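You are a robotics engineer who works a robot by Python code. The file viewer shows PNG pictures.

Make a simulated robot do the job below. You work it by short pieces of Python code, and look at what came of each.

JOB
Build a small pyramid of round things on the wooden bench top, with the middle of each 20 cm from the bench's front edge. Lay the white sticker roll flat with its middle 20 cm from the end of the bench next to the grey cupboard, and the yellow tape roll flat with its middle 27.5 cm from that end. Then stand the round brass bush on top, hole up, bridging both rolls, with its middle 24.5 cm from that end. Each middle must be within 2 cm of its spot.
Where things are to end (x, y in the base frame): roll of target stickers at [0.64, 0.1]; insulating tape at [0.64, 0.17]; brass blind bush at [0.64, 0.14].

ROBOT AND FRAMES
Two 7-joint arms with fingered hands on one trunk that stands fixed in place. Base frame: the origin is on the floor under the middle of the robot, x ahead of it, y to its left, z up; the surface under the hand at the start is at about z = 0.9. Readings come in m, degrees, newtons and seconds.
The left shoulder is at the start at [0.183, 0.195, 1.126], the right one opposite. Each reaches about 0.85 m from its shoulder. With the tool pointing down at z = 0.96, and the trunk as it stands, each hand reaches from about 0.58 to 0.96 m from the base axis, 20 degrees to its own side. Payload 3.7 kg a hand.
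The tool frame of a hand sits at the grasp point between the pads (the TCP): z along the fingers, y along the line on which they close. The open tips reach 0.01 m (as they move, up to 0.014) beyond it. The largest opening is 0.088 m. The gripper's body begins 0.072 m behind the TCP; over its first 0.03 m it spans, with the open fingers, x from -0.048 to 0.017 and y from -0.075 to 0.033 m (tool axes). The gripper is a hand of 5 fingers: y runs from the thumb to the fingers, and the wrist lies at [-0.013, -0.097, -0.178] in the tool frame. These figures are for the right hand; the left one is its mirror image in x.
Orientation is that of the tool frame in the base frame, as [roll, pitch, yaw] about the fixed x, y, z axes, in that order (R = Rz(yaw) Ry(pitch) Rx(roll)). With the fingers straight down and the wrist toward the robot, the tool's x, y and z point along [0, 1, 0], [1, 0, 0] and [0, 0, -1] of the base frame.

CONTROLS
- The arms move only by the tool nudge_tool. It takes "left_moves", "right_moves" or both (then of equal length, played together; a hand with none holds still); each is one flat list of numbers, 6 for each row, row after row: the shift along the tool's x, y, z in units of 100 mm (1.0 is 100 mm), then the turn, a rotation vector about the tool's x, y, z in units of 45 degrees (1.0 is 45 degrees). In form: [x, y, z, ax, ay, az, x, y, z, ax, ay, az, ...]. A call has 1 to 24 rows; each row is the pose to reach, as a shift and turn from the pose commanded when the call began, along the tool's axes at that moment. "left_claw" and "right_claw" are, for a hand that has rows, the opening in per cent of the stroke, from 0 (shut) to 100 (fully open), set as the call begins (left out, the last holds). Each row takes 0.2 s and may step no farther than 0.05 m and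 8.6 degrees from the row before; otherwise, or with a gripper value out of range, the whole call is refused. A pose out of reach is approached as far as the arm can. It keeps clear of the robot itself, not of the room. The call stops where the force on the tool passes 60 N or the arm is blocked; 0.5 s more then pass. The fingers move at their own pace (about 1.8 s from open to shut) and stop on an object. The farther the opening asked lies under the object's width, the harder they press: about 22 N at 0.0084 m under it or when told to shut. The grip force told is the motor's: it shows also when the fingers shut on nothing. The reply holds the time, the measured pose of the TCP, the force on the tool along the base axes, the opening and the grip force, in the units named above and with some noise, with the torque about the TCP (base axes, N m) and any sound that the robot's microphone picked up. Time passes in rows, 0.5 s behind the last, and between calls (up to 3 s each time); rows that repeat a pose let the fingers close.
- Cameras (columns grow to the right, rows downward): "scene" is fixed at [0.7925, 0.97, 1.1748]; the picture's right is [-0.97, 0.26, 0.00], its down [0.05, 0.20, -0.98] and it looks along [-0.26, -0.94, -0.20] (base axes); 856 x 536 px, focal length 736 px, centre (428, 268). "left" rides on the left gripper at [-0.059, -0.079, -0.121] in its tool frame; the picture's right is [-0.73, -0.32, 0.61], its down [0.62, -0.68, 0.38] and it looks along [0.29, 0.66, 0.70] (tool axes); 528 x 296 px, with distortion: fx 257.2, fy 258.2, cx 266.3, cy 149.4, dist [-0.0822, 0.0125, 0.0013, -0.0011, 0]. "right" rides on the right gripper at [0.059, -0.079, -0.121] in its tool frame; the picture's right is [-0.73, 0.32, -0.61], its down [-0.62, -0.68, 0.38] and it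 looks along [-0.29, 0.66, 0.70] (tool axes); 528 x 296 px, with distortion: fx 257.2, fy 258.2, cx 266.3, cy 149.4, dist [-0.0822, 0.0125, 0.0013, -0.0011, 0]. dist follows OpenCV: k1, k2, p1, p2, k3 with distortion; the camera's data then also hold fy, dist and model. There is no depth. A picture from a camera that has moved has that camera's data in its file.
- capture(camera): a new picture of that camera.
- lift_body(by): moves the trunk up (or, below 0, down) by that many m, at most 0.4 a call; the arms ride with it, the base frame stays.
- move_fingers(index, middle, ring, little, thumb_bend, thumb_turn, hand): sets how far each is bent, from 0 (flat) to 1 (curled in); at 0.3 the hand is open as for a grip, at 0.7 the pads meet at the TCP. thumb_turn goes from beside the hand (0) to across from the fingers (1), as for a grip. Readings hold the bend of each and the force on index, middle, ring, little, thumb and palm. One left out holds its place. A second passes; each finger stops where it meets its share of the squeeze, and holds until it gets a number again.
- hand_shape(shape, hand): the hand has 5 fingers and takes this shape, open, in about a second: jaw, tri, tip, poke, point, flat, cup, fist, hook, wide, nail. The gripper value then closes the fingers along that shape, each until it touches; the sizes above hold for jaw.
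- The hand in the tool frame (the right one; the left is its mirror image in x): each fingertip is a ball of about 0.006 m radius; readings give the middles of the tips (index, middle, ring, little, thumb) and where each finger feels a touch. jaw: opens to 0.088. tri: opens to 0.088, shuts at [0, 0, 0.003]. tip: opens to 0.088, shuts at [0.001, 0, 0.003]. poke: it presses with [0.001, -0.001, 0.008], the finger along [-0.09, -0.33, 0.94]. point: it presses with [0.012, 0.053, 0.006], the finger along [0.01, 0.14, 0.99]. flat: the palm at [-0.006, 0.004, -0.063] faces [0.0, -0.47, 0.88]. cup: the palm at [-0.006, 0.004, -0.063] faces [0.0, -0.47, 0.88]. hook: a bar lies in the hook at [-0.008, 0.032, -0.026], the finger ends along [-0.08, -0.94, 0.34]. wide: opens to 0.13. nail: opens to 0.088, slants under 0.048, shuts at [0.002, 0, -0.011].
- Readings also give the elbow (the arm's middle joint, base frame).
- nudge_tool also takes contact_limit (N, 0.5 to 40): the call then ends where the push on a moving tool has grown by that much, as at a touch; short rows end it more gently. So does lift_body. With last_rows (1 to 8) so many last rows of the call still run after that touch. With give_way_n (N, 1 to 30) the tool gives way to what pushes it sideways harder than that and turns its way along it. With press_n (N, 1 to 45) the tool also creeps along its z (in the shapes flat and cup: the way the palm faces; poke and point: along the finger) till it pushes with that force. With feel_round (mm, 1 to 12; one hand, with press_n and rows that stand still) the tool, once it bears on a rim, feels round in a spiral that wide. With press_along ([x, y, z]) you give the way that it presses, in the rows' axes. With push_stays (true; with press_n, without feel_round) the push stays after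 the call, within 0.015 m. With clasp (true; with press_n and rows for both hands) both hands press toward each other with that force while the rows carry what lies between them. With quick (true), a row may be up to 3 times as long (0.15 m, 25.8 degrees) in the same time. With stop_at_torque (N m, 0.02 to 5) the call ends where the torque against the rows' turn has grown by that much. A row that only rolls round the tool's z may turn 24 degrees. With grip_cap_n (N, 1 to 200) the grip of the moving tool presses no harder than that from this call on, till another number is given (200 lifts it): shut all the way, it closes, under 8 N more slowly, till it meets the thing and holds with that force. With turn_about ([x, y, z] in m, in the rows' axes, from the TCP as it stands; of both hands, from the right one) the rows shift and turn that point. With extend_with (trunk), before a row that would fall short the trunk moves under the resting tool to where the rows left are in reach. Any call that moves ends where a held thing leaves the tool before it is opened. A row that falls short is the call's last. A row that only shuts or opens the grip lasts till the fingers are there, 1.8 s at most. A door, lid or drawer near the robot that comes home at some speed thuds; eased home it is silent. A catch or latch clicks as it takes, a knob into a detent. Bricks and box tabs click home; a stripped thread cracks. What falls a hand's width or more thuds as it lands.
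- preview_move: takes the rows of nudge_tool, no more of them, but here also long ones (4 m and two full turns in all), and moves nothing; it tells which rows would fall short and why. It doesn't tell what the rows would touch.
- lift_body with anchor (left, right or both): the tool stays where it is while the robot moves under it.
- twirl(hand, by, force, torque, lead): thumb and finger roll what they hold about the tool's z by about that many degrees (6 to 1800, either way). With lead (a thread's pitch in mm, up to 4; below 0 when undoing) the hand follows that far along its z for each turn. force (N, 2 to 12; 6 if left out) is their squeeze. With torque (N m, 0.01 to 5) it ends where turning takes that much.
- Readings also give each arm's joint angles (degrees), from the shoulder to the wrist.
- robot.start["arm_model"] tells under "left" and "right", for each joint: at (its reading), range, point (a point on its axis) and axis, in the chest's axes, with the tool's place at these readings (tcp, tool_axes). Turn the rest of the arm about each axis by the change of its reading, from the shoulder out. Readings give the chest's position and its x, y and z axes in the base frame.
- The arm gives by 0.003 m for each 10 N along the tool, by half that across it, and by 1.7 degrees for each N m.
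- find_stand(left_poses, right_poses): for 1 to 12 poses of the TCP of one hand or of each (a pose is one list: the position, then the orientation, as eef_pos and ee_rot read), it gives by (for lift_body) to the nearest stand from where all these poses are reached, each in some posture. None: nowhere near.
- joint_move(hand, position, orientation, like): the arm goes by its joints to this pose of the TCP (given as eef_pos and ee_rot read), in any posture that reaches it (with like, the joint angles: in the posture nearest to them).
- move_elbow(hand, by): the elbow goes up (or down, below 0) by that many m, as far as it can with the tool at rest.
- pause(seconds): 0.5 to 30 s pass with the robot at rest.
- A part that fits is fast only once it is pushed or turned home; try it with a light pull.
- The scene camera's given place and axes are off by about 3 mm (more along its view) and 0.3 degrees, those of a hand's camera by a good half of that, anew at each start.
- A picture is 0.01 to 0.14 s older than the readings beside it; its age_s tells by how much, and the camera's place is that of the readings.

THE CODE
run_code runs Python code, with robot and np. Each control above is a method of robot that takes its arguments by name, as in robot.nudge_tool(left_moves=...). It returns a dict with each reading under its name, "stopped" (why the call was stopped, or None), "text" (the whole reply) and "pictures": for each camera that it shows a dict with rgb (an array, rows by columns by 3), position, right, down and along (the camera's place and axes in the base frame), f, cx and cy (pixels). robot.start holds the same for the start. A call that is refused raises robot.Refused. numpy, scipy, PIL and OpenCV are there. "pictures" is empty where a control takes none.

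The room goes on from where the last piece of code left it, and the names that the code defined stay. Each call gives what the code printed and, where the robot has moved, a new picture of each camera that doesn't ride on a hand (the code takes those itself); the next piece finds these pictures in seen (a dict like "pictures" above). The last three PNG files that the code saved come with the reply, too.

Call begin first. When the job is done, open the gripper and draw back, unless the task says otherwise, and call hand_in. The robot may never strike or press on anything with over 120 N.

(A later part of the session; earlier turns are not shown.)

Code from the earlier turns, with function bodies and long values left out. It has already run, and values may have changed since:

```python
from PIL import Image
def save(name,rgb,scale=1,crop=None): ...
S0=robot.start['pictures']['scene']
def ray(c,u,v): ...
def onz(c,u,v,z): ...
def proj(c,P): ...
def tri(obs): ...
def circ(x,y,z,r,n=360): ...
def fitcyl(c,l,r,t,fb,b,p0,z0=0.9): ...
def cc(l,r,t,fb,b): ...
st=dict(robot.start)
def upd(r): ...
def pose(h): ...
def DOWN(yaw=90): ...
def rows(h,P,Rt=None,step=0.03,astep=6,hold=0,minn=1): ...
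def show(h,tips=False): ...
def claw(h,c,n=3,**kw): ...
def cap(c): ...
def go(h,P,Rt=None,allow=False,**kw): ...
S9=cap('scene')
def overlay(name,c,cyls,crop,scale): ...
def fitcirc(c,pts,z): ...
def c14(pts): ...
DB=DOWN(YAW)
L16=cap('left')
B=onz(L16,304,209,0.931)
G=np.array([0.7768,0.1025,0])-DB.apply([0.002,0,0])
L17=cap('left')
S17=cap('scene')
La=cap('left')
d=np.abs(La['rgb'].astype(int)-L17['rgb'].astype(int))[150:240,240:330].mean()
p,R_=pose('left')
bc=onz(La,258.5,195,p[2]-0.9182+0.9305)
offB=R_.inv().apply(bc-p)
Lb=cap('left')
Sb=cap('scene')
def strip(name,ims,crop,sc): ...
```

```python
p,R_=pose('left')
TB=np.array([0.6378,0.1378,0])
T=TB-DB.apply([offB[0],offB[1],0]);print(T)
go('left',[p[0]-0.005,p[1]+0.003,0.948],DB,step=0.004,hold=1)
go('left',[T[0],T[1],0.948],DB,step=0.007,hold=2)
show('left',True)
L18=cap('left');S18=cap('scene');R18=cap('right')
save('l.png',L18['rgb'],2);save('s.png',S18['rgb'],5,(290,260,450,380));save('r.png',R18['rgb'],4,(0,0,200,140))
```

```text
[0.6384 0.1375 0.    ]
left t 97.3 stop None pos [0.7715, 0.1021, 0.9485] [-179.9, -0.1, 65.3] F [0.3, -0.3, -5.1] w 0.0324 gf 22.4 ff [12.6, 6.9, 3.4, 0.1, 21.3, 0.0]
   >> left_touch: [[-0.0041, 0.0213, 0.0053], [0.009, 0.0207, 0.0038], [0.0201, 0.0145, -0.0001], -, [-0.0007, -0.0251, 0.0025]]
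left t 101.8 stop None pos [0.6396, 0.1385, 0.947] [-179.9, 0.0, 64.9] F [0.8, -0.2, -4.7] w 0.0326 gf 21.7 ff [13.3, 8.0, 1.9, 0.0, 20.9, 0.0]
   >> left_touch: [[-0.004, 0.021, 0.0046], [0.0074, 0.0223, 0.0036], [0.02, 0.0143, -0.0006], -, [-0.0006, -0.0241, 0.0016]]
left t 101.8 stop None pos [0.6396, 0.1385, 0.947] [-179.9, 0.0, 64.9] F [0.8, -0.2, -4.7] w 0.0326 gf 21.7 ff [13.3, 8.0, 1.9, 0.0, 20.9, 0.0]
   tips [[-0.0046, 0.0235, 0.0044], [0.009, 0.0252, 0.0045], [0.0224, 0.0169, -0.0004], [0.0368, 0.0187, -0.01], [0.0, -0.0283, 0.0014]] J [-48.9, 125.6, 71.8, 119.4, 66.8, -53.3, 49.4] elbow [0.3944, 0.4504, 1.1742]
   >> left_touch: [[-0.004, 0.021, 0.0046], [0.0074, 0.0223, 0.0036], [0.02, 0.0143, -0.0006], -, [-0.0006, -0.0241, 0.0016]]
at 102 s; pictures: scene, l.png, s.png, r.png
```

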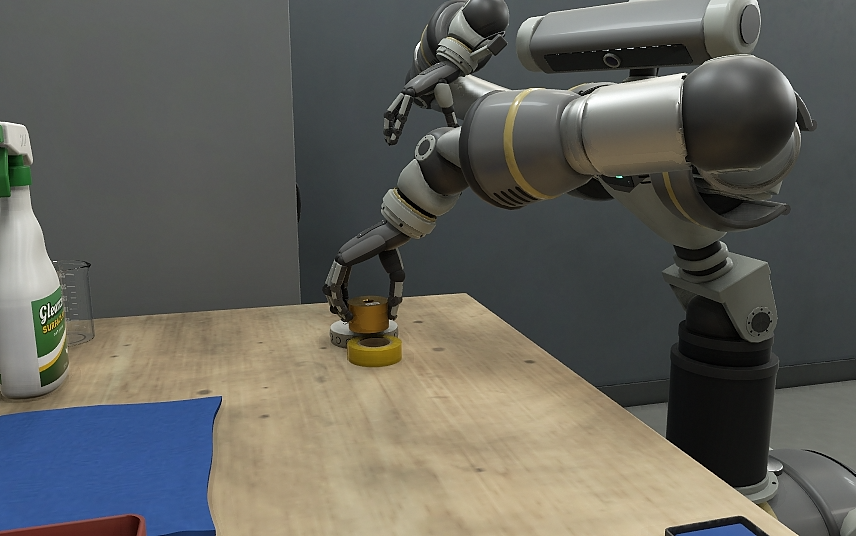

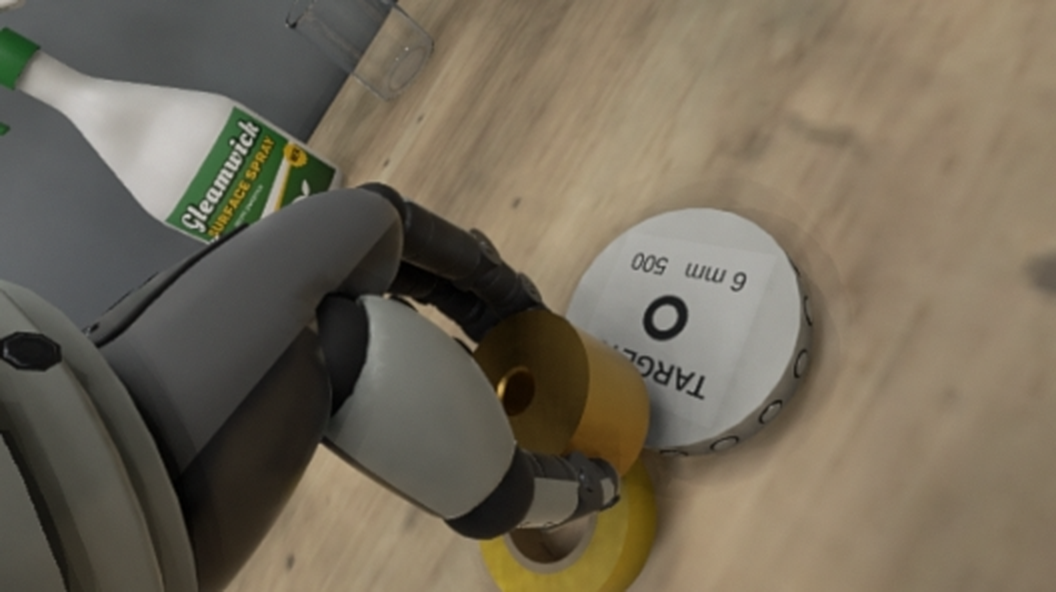

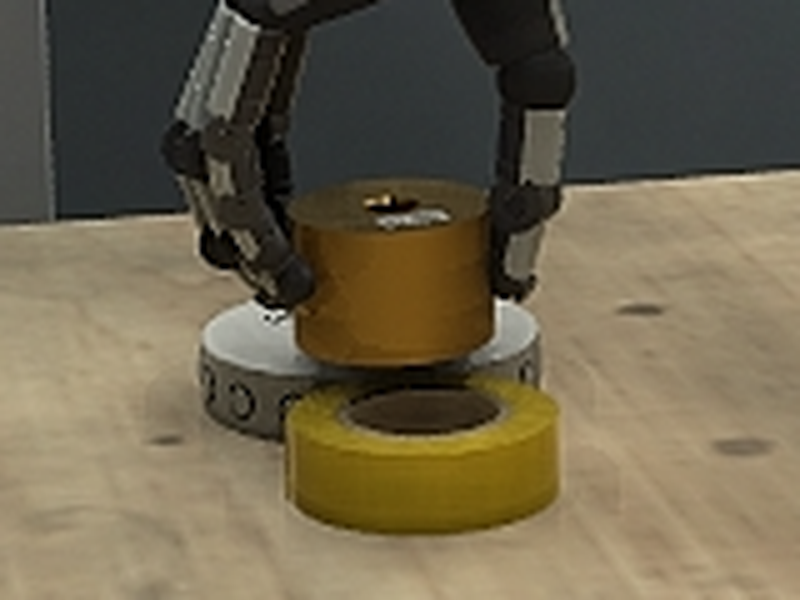

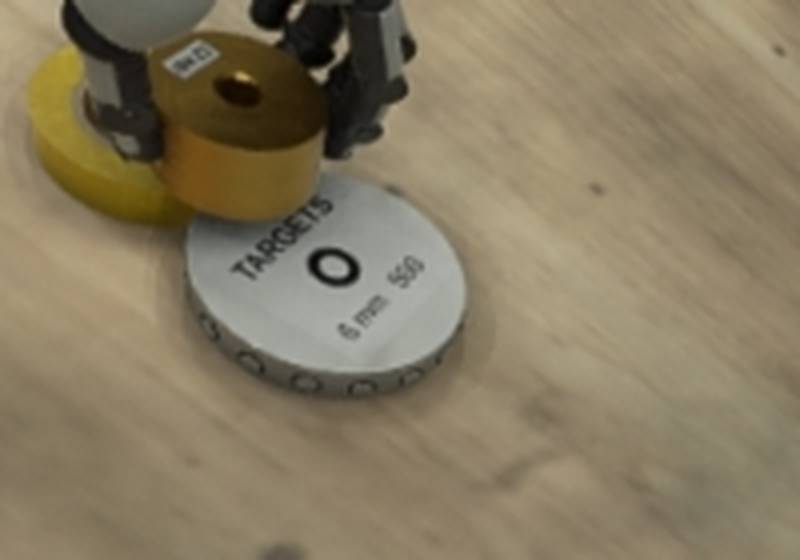

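```python
p,_=pose('left')
print('white L',onz(L18,332.5,158.5,0.917),'bush L',onz(L18,257.5,195,p[2]+0.0123))
print('white SR',tri([(S9,250+455/4,240+341/4),(R18,335/4,267/4)]),'bush SR',tri([(S18,290+391/5,260+204/5),(R18,238/4,89/4)]))
go('left',[0.6382,0.137,0.941],DB,step=0.002,hold=1)
p,_=pose('left')
go('left',[p[0],p[1],0.932],DB,step=0.0007,contact_limit=5,allow=True)
upd(robot.pause(seconds=1)); show('left',True)
L19=cap('left');S19=cap('scene');R19=cap('right')
save('l.png',L19['rgb'],2);save('s.png',S19['rgb'],5,(290,260,450,380));save('r.png',R19['rgb'],4,(0,0,200,140))
```

```text
white L [0.6373 0.0976 0.917 ] bush L [0.6404 0.1407 0.9593]
white SR (array([0.6383, 0.101 , 0.9189]), [array([1. , 0.5]), array([ 1. , -0.5])]) bush SR (array([0.6399, 0.1432, 0.9606]), [array([1.1, 0.6]), array([ 1.1, -0.6])])
left t 103.1 stop None pos [0.6384, 0.1375, 0.9409] [-179.8, 0.0, 64.9] F [0.3, 0.6, -4.4] w 0.0326 gf 21.7 ff [13.3, 8.0, 2.0, 0.0, 21.0, 0.0]
   >> left_touch: [[-0.0042, 0.0214, 0.0035], [0.008, 0.0218, 0.0043], [0.0203, 0.0135, -0.0003], -, [-0.0006, -0.0245, 0.0023]]
left t 105.9 stop stopped in row 11 (left hand): the force on the tool changed by as much as was asked; the commanded pose now lies on the row's line, as far along as the tool got pos [0.6364, 0.137, 0.9363] [179.8, -0.2, 64.8] F [-0.8, -0.7, -1.7] w 0.0322 gf 21.9 ff [12.8, 7.5, 1.9, 0.0, 21.0, 0.0]
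   >> left_touch: [[-0.004, 0.0214, 0.0027], [0.0092, 0.0204, 0.0043], [0.0201, 0.0144, 0.0008], -, [-0.0004, -0.025, 0.0024]]
left t 106.9 stop None pos [0.6366, 0.1371, 0.9364] [179.8, -0.1, 64.8] F [0.5, 0.1, -2.3] w 0.0322 gf 22.5 ff [12.7, 7.7, 2.1, 0.0, 21.0, 0.0]
   tips [[-0.0052, 0.023, 0.0033], [0.0104, 0.0244, 0.0044], [0.0229, 0.0166, 0.0011], [0.0368, 0.0187, -0.01], [0.0005, -0.0291, 0.0026]] J [-47.0, 126.4, 67.4, 119.8, 64.7, -50.6, 52.1] elbow [0.3962, 0.4454, 1.1776]
   >> left_touch: [[-0.0041, 0.0213, 0.003], [0.0093, 0.0212, 0.0042], [0.0204, 0.0136, 0.0019], -, [-0.0003, -0.0251, 0.0029]]
at 107 s; pictures: scene, l.png, s.png, r.png
```

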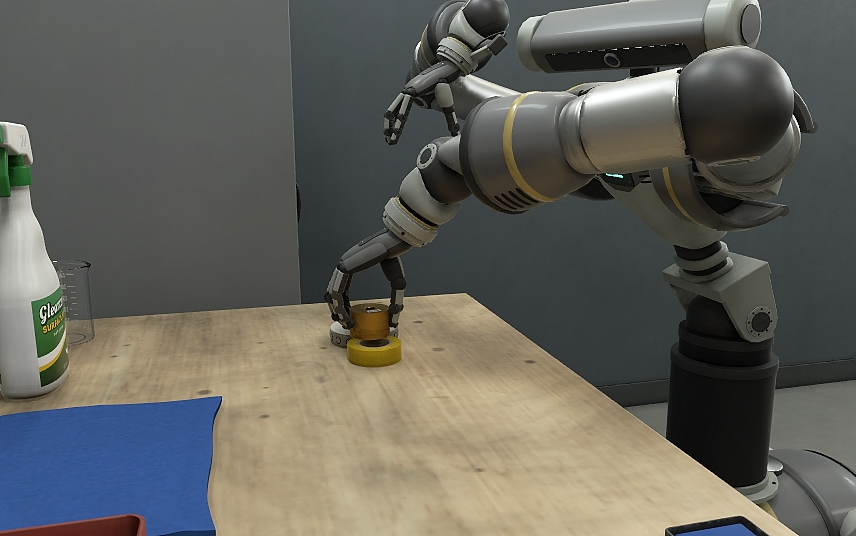

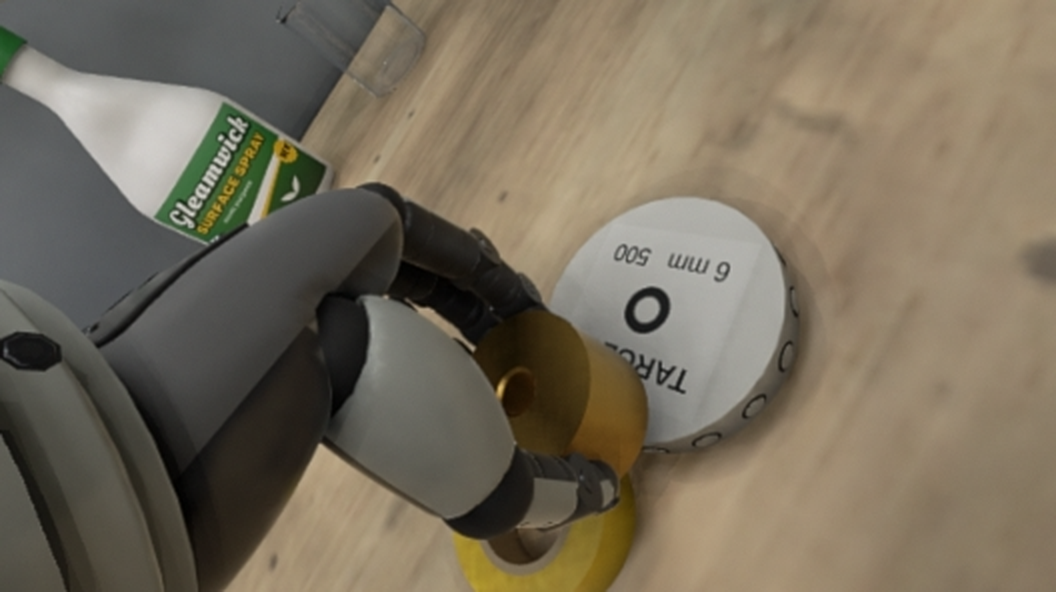

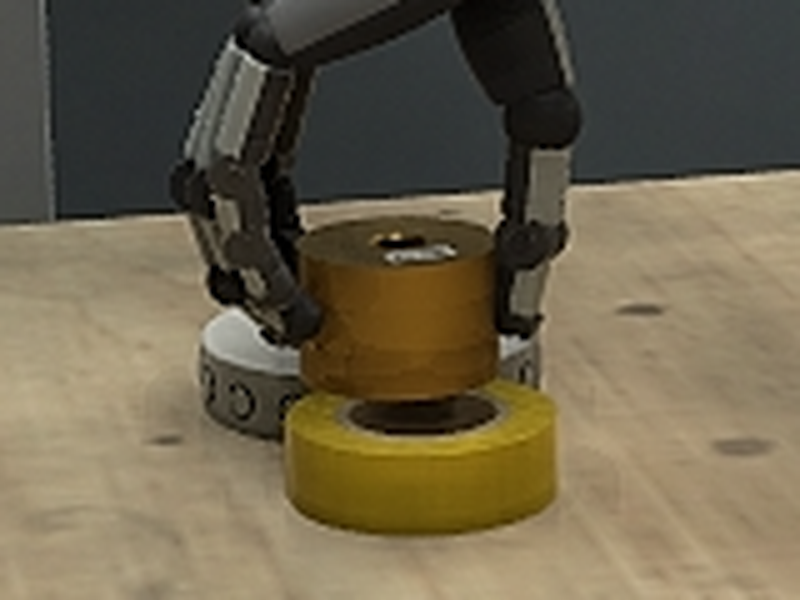

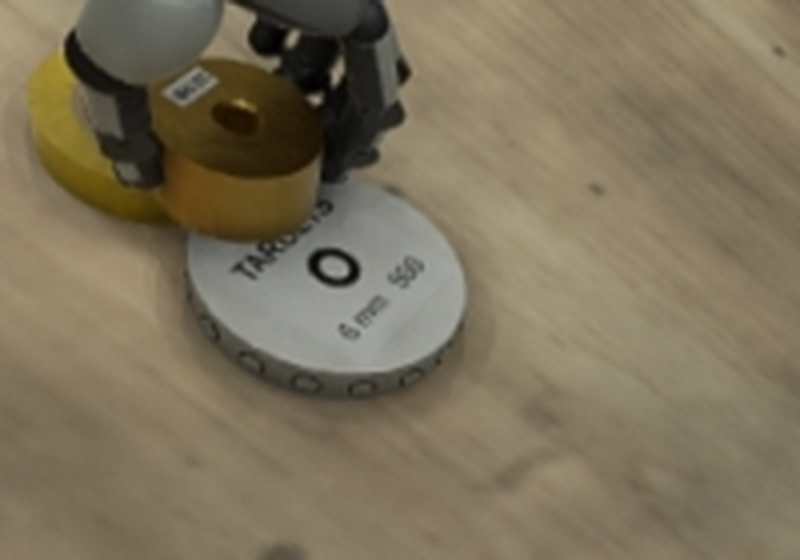

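```python
go('left',[0.6372,0.1365,0.9395],DB,step=0.002,hold=1)
go('left',[0.6375,0.1348,0.9395],DB,step=0.002,hold=1)
p,_=pose('left')
go('left',[0.6375,0.1348,0.932],DB,step=0.0007,contact_limit=6,allow=True)
upd(robot.pause(seconds=1)); show('left',True)
L19=cap('left');S19=cap('scene');R19=cap('right')
save('l.png',L19['rgb'],2);save('s.png',S19['rgb'],5,(290,260,450,380));save('r.png',R19['rgb'],4,(0,0,200,140))
```

```text
left t 107.6 stop None pos [0.6373, 0.138, 0.9402] [179.8, -0.1, 64.8] F [-0.6, -0.3, -4.2] w 0.0323 gf 22.3 ff [12.8, 7.5, 2.2, 0.1, 20.6, 0.1]
   >> left_touch: [[-0.0042, 0.0212, 0.0031], [0.0092, 0.0216, 0.004], [0.0202, 0.014, 0.0015], -, [-0.0011, -0.0249, 0.0018]]
left t 108.4 stop None pos [0.6386, 0.1336, 0.9381] [-179.7, -0.1, 65.3] F [0.6, 0.4, -4.8] w 0.0323 gf 22.3 ff [12.8, 7.4, 2.1, 0.1, 20.7, 0.0]
   >> left_touch: [[-0.0044, 0.0203, 0.0032], [0.0097, 0.0216, 0.004], [0.0199, 0.0146, 0.0004], -, [0.0005, -0.0251, 0.0031]]
left t 110.6 stop stopped in row 9 (left hand): the force on the tool changed by as much as was asked; the commanded pose now lies on the row's line, as far along as the tool got pos [0.6368, 0.1342, 0.9373] [-179.8, 0.4, 65.4] F [-0.3, -0.9, -2.0] w 0.0324 gf 22.0 ff [12.9, 7.2, 1.5, 0.1, 20.4, 0.0]
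   >> left_touch: [[-0.0048, 0.021, 0.0033], [0.0086, 0.0206, 0.0036], [0.0199, 0.0137, 0.0011], -, [0.0002, -0.0249, 0.0033]]
left t 111.6 stop None pos [0.6369, 0.1342, 0.9374] [-179.9, 0.4, 65.4] F [0.3, 0.4, -2.0] w 0.0324 gf 21.8 ff [12.8, 7.3, 1.6, 0.0, 20.4, 0.1]
   tips [[-0.0053, 0.0239, 0.0029], [0.0104, 0.0244, 0.0044], [0.0229, 0.0166, 0.0011], [0.0368, 0.0187, -0.01], [0.0002, -0.0288, 0.0026]] J [-46.9, 127.0, 67.3, 119.4, 65.3, -50.6, 52.8] elbow [0.3989, 0.443, 1.179]
   >> left_touch: [[-0.0039, 0.0213, 0.0028], [0.0093, 0.0205, 0.0035], [0.0197, 0.014, 0.0009], -, [-0.0002, -0.0252, 0.0027]]
at 112 s; pictures: scene, l.png, s.png, r.png
```

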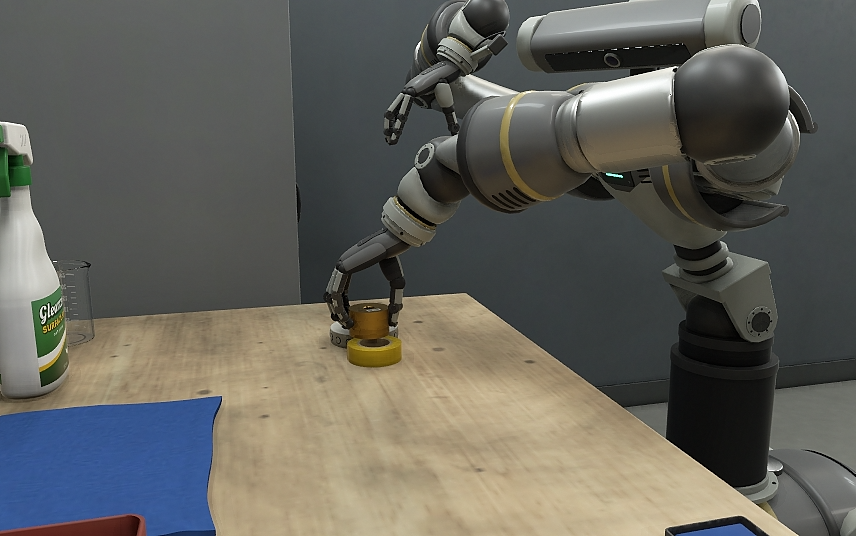

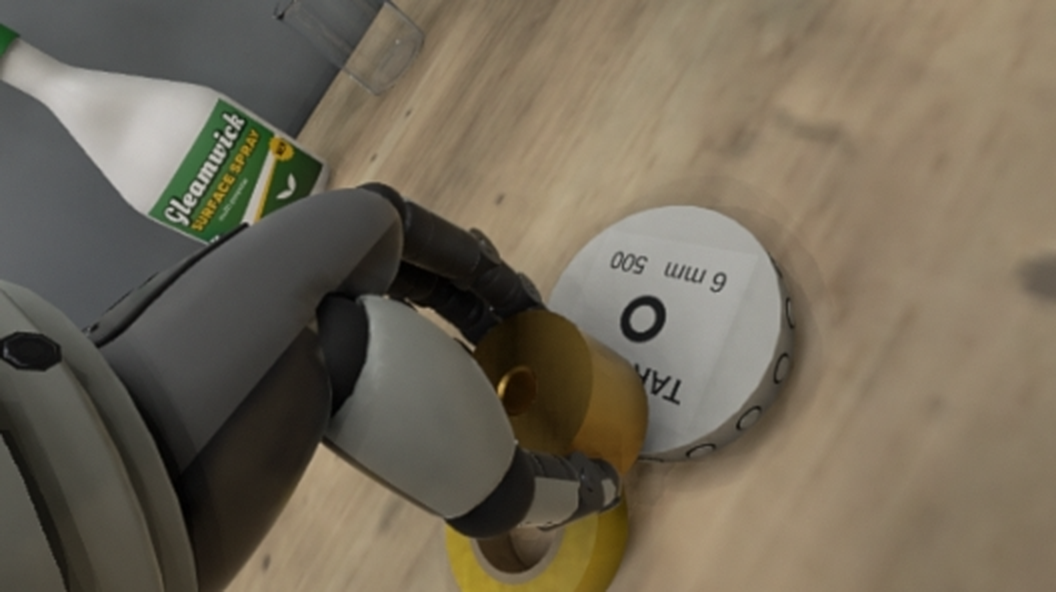

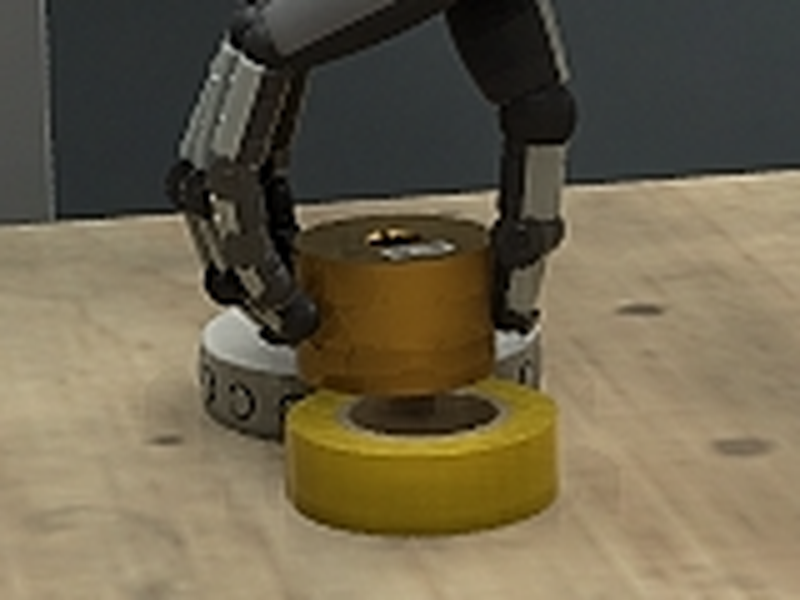

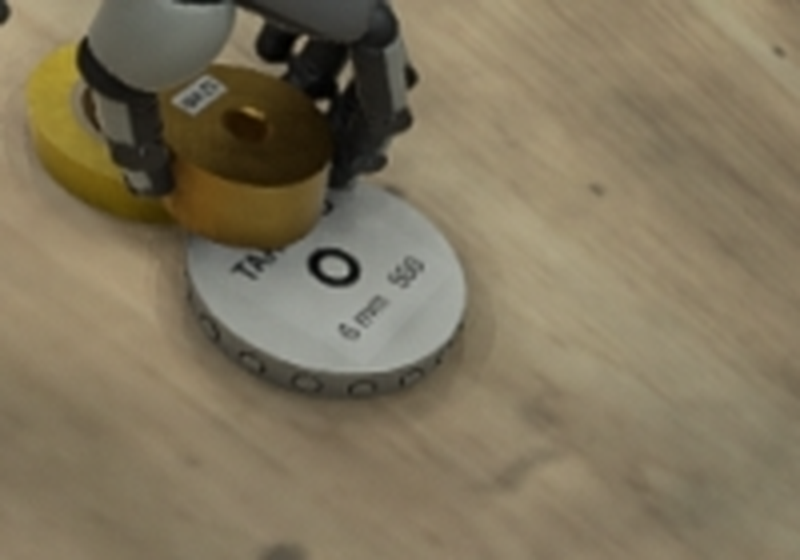

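```python
upd(robot.nudge_tool(left_moves=[0,0,0.005,0,0,0, 0,0,0.01,0,0,0, 0,0,0.01,0,0,0])); show('left')
claw('left',0,n=4,grip_cap_n=5)
claw('left',85,n=6)
p,_=pose('left')
assert st['left_grip_width']>0.06
go('left',[p[0],p[1],1.01],DB,step=0.008,hold=2)
L20=cap('left');S20=cap('scene');R20=cap('right')
save('l.png',L20['rgb'],2);save('s.png',S20['rgb'],7,(310,285,430,380));save('r.png',R20['rgb'],6,(0,0,140,110))
```

```text
left t 112.6 stop None pos [0.6365, 0.1337, 0.9371] [-179.9, 0.4, 64.8] F [1.0, 0.2, -0.7] w 0.0324 gf 22.3 ff [12.7, 7.4, 1.6, 0.1, 20.4, 0.0]
   >> left_touch: [[-0.004, 0.0205, 0.0029], [0.0083, 0.0212, 0.0032], [0.0203, 0.0148, 0.0008], -, [0.0003, -0.0252, 0.0035]]
left t 113.7 stop None pos [0.6366, 0.1337, 0.937] [-179.9, 0.4, 64.8] F [0.8, 0.4, -0.7] w 0.038 gf 4.9 ff [5.2, 3.6, 0.8, 0.1, 6.6, 0.0]
   tips [[-0.0053, 0.0239, 0.0029], [0.0095, 0.0248, 0.0039], [0.023, 0.0168, 0.0001], [0.0368, 0.0187, -0.01], [-0.0003, -0.0305, 0.0017]] J [-46.9, 127.0, 67.2, 119.4, 65.4, -50.3, 52.3] elbow [0.3989, 0.443, 1.179]
   >> left_touch: [[-0.0028, 0.0201, 0.0025], [0.0082, 0.0211, 0.0038], [0.0201, 0.0125, 0.0003], -, [0.0005, -0.0263, 0.002]]
left t 116.7 stop None pos [0.6368, 0.1339, 0.9371] [-179.9, 0.4, 64.8] F [0.6, 0.7, 0.7] w 0.0758 gf 0.0 ff [0.1, 0.1, 0.0, 0.0, 0.0, 0.0]
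   tips [[-0.0051, 0.0441, 0.0051], [0.0103, 0.0441, 0.0024], [0.0227, 0.0437, 0.0003], [0.0356, 0.0432, -0.0138], [-0.0006, -0.0442, 0.0024]] J [-46.9, 127.0, 67.1, 119.4, 65.4, -50.2, 52.3] elbow [0.3989, 0.443, 1.179]
left t 119.2 stop None pos [0.6371, 0.1337, 1.0081] [179.7, 0.0, 65.2] F [-0.9, -0.7, 0.4] w 0.0758 gf 0.0 ff [0.1, 0.0, 0.0, 0.0, 0.0, 0.0]
at 119 s; pictures: scene, l.png, s.png, r.png
```

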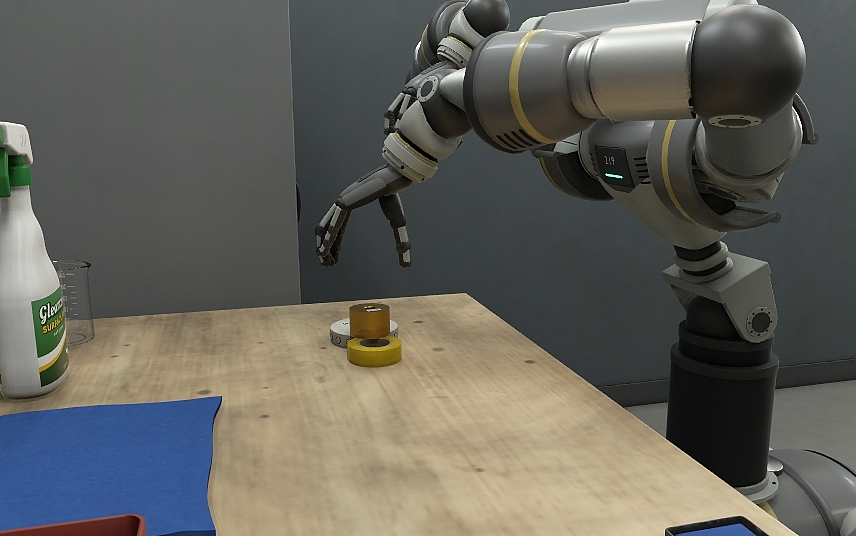

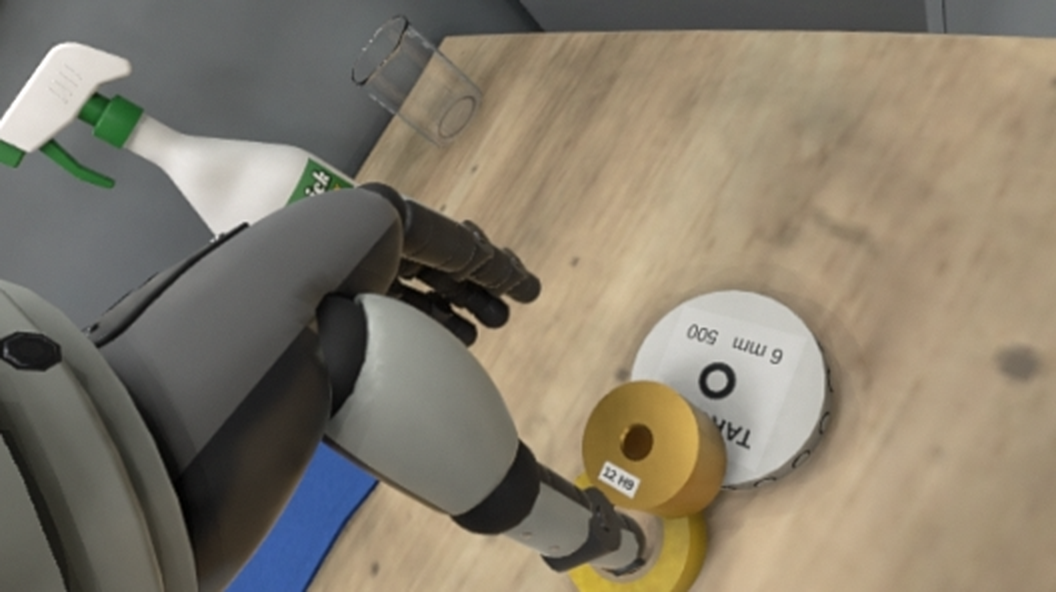

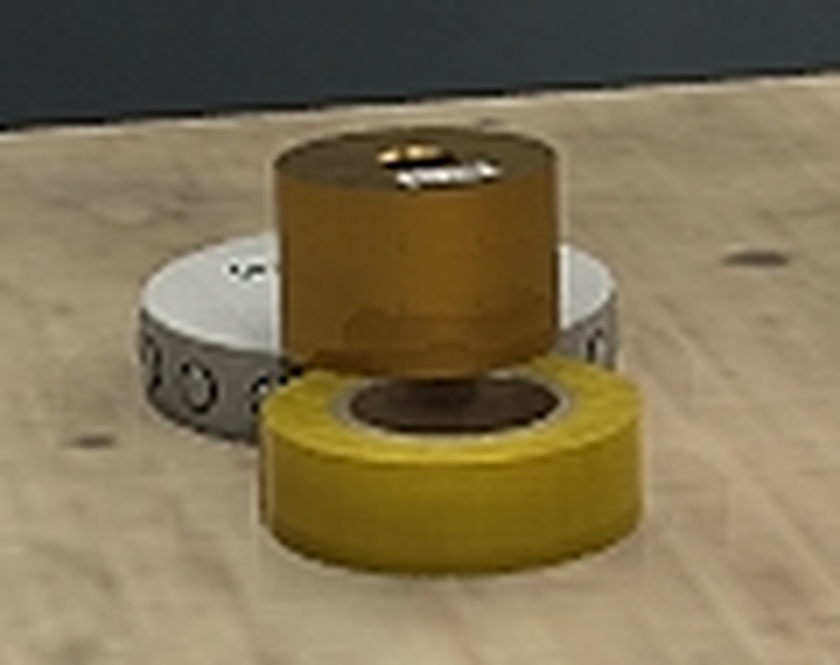

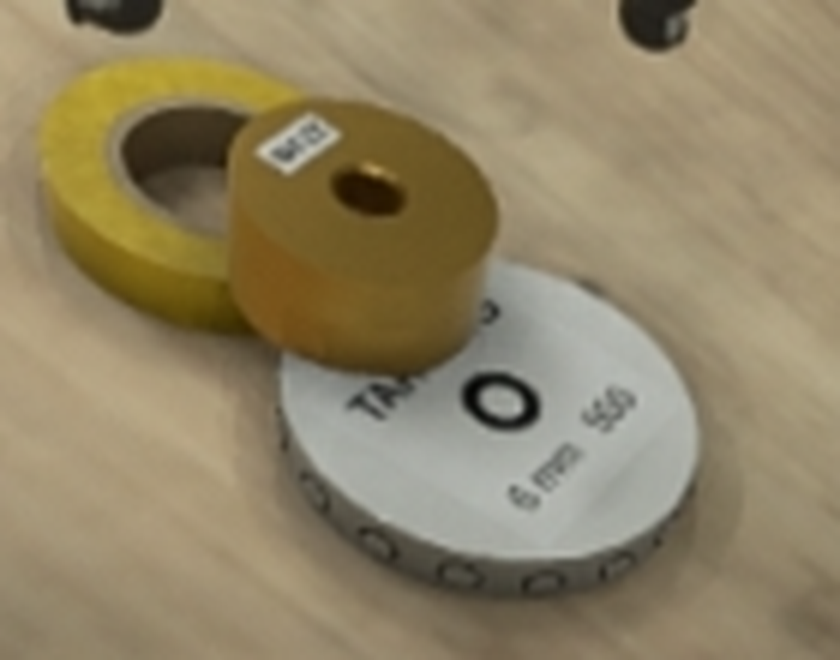

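```python
bt,e=tri([(S20,310+416/7,285+159/7),(R20,368/6,189/6),(L20,318,220.5)]);print('bush top',bt,e)
print(robot.preview_move(left_moves=rows('left',[0.53,0.27,1.03],DOWN(85)))['text'])
go('left',[0.53,0.27,1.03],DOWN(85),step=0.02,astep=4,claw=100,hold=2)
upd(robot.pause(seconds=8))
L21=cap('left');S21=cap('scene');R21=cap('right')
save('l.png',L21['rgb'],2);strip('s.png',[S20,S21],(310,285,430,380),5);save('r.png',R21['rgb'],2)
print('front edge',onz(S0,467,293,.9),onz(R21,0,229,.9),onz(R21,105,287,.9),'end',onz(R21,280,37,.9),onz(R21,145,232,.9))
```

```text
bush top [0.6366 0.138  0.9506] [array([2. , 0.6]), array([1.8, 0.2]), array([-1.7,  0.1])]
every row is in reach
left fingertips at the last pose, as now bent (base frame): [[0.573, 0.262, 1.027], [0.575, 0.277, 1.028], [0.576, 0.29, 1.031], [0.576, 0.303, 1.044], [0.486, 0.274, 1.028]]
left t 121.9 stop None pos [0.5304, 0.2706, 1.0319] [-179.9, 0.0, 85.0] F [0.5, 0.1, 0.5] w 0.0805 gf 0.0 ff [0.0, 0.0, 0.1, 0.2, 0.0, 0.0]
front edge [ 0.4384 -0.1026  0.9   ] [0.4344 0.0248 0.9   ] [ 0.4363 -0.0958  0.9   ] end [ 1.1273 -0.091   0.9   ] [ 0.5089 -0.0982  0.9   ]
at 130 s; pictures: scene, l.png, s.png, r.png
```

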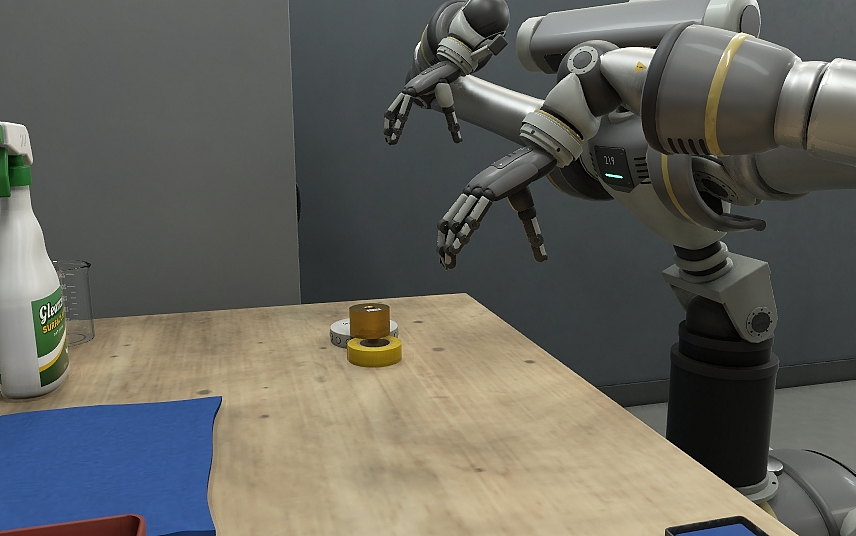

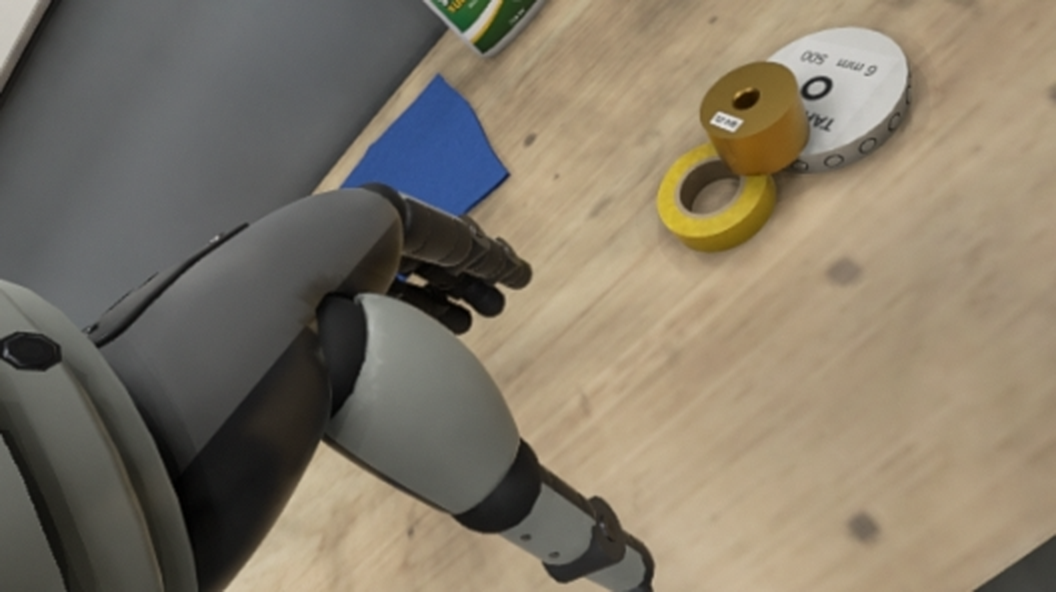

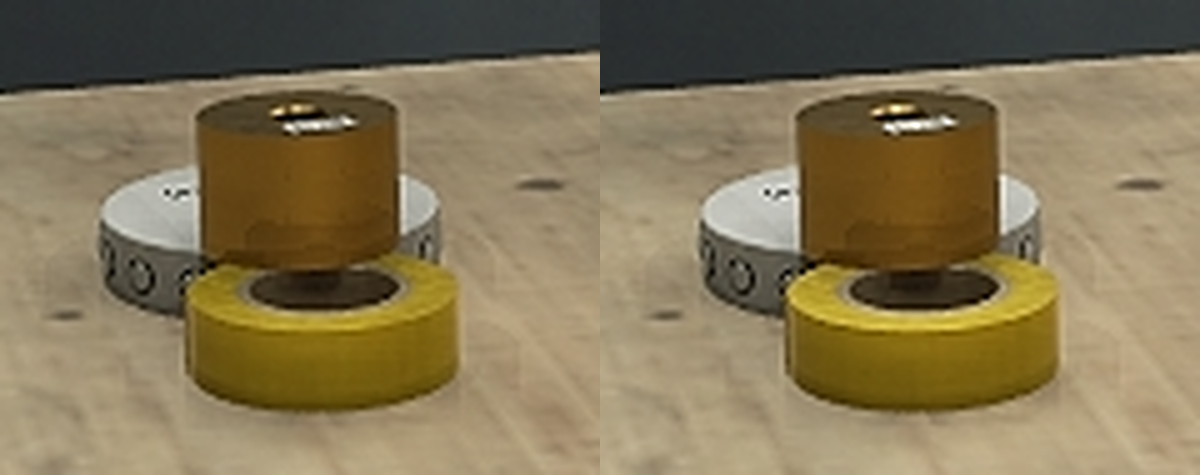

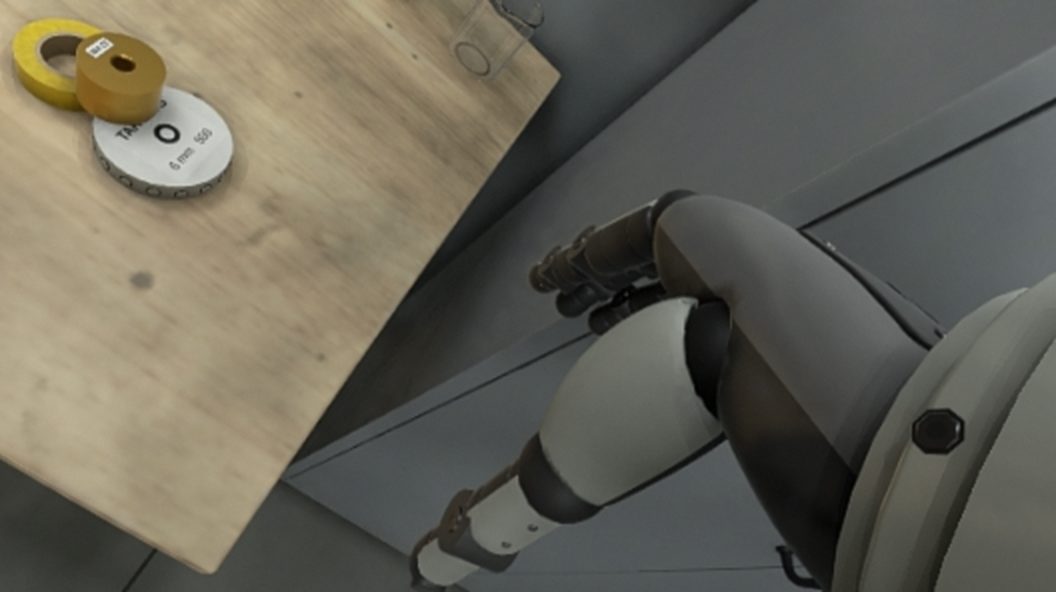

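```python
go('left',[0.47,0.35,1.10],DOWN(90),step=0.02,hold=2)
S22=cap('scene')
strip('s.png',[S21,S22],(310,285,430,380),5)
```

```text
left t 134.5 stop None pos [0.4688, 0.3484, 1.098] [-180.0, 0.0, 90.2] F [-0.3, 0.6, -0.2] w 0.0805 gf 0.2 ff [0.0, 0.0, 0.1, 0.1, 0.0, 0.1]
at 135 s; pictures: scene, s.png
```

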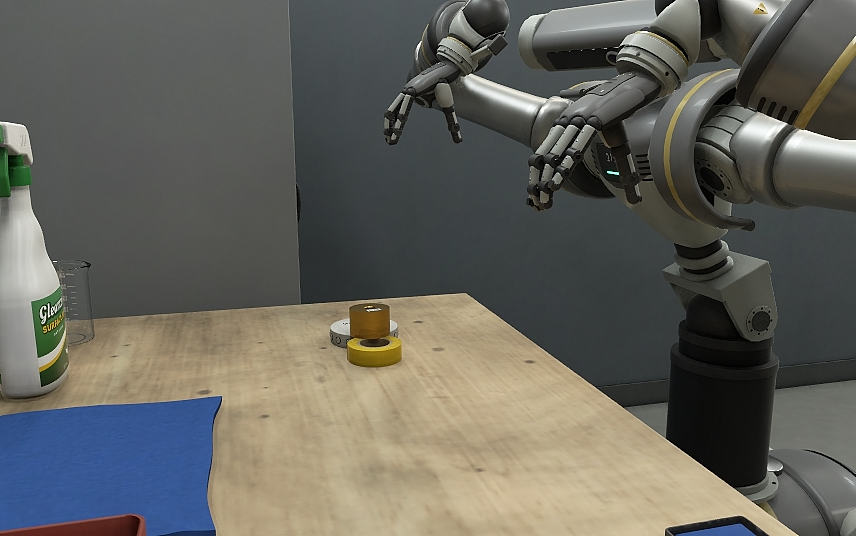

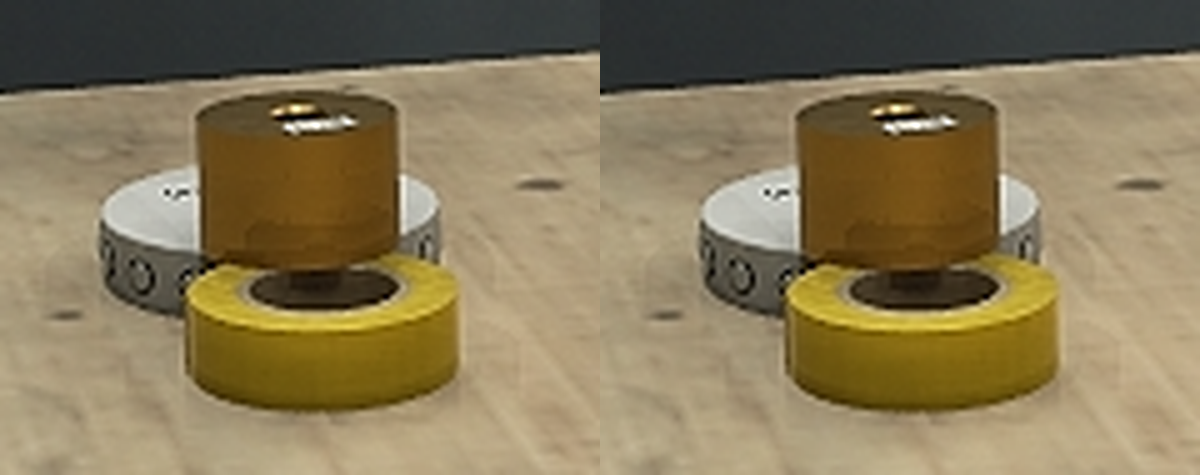

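Request:
hand_in()

```text
Handed in.
```

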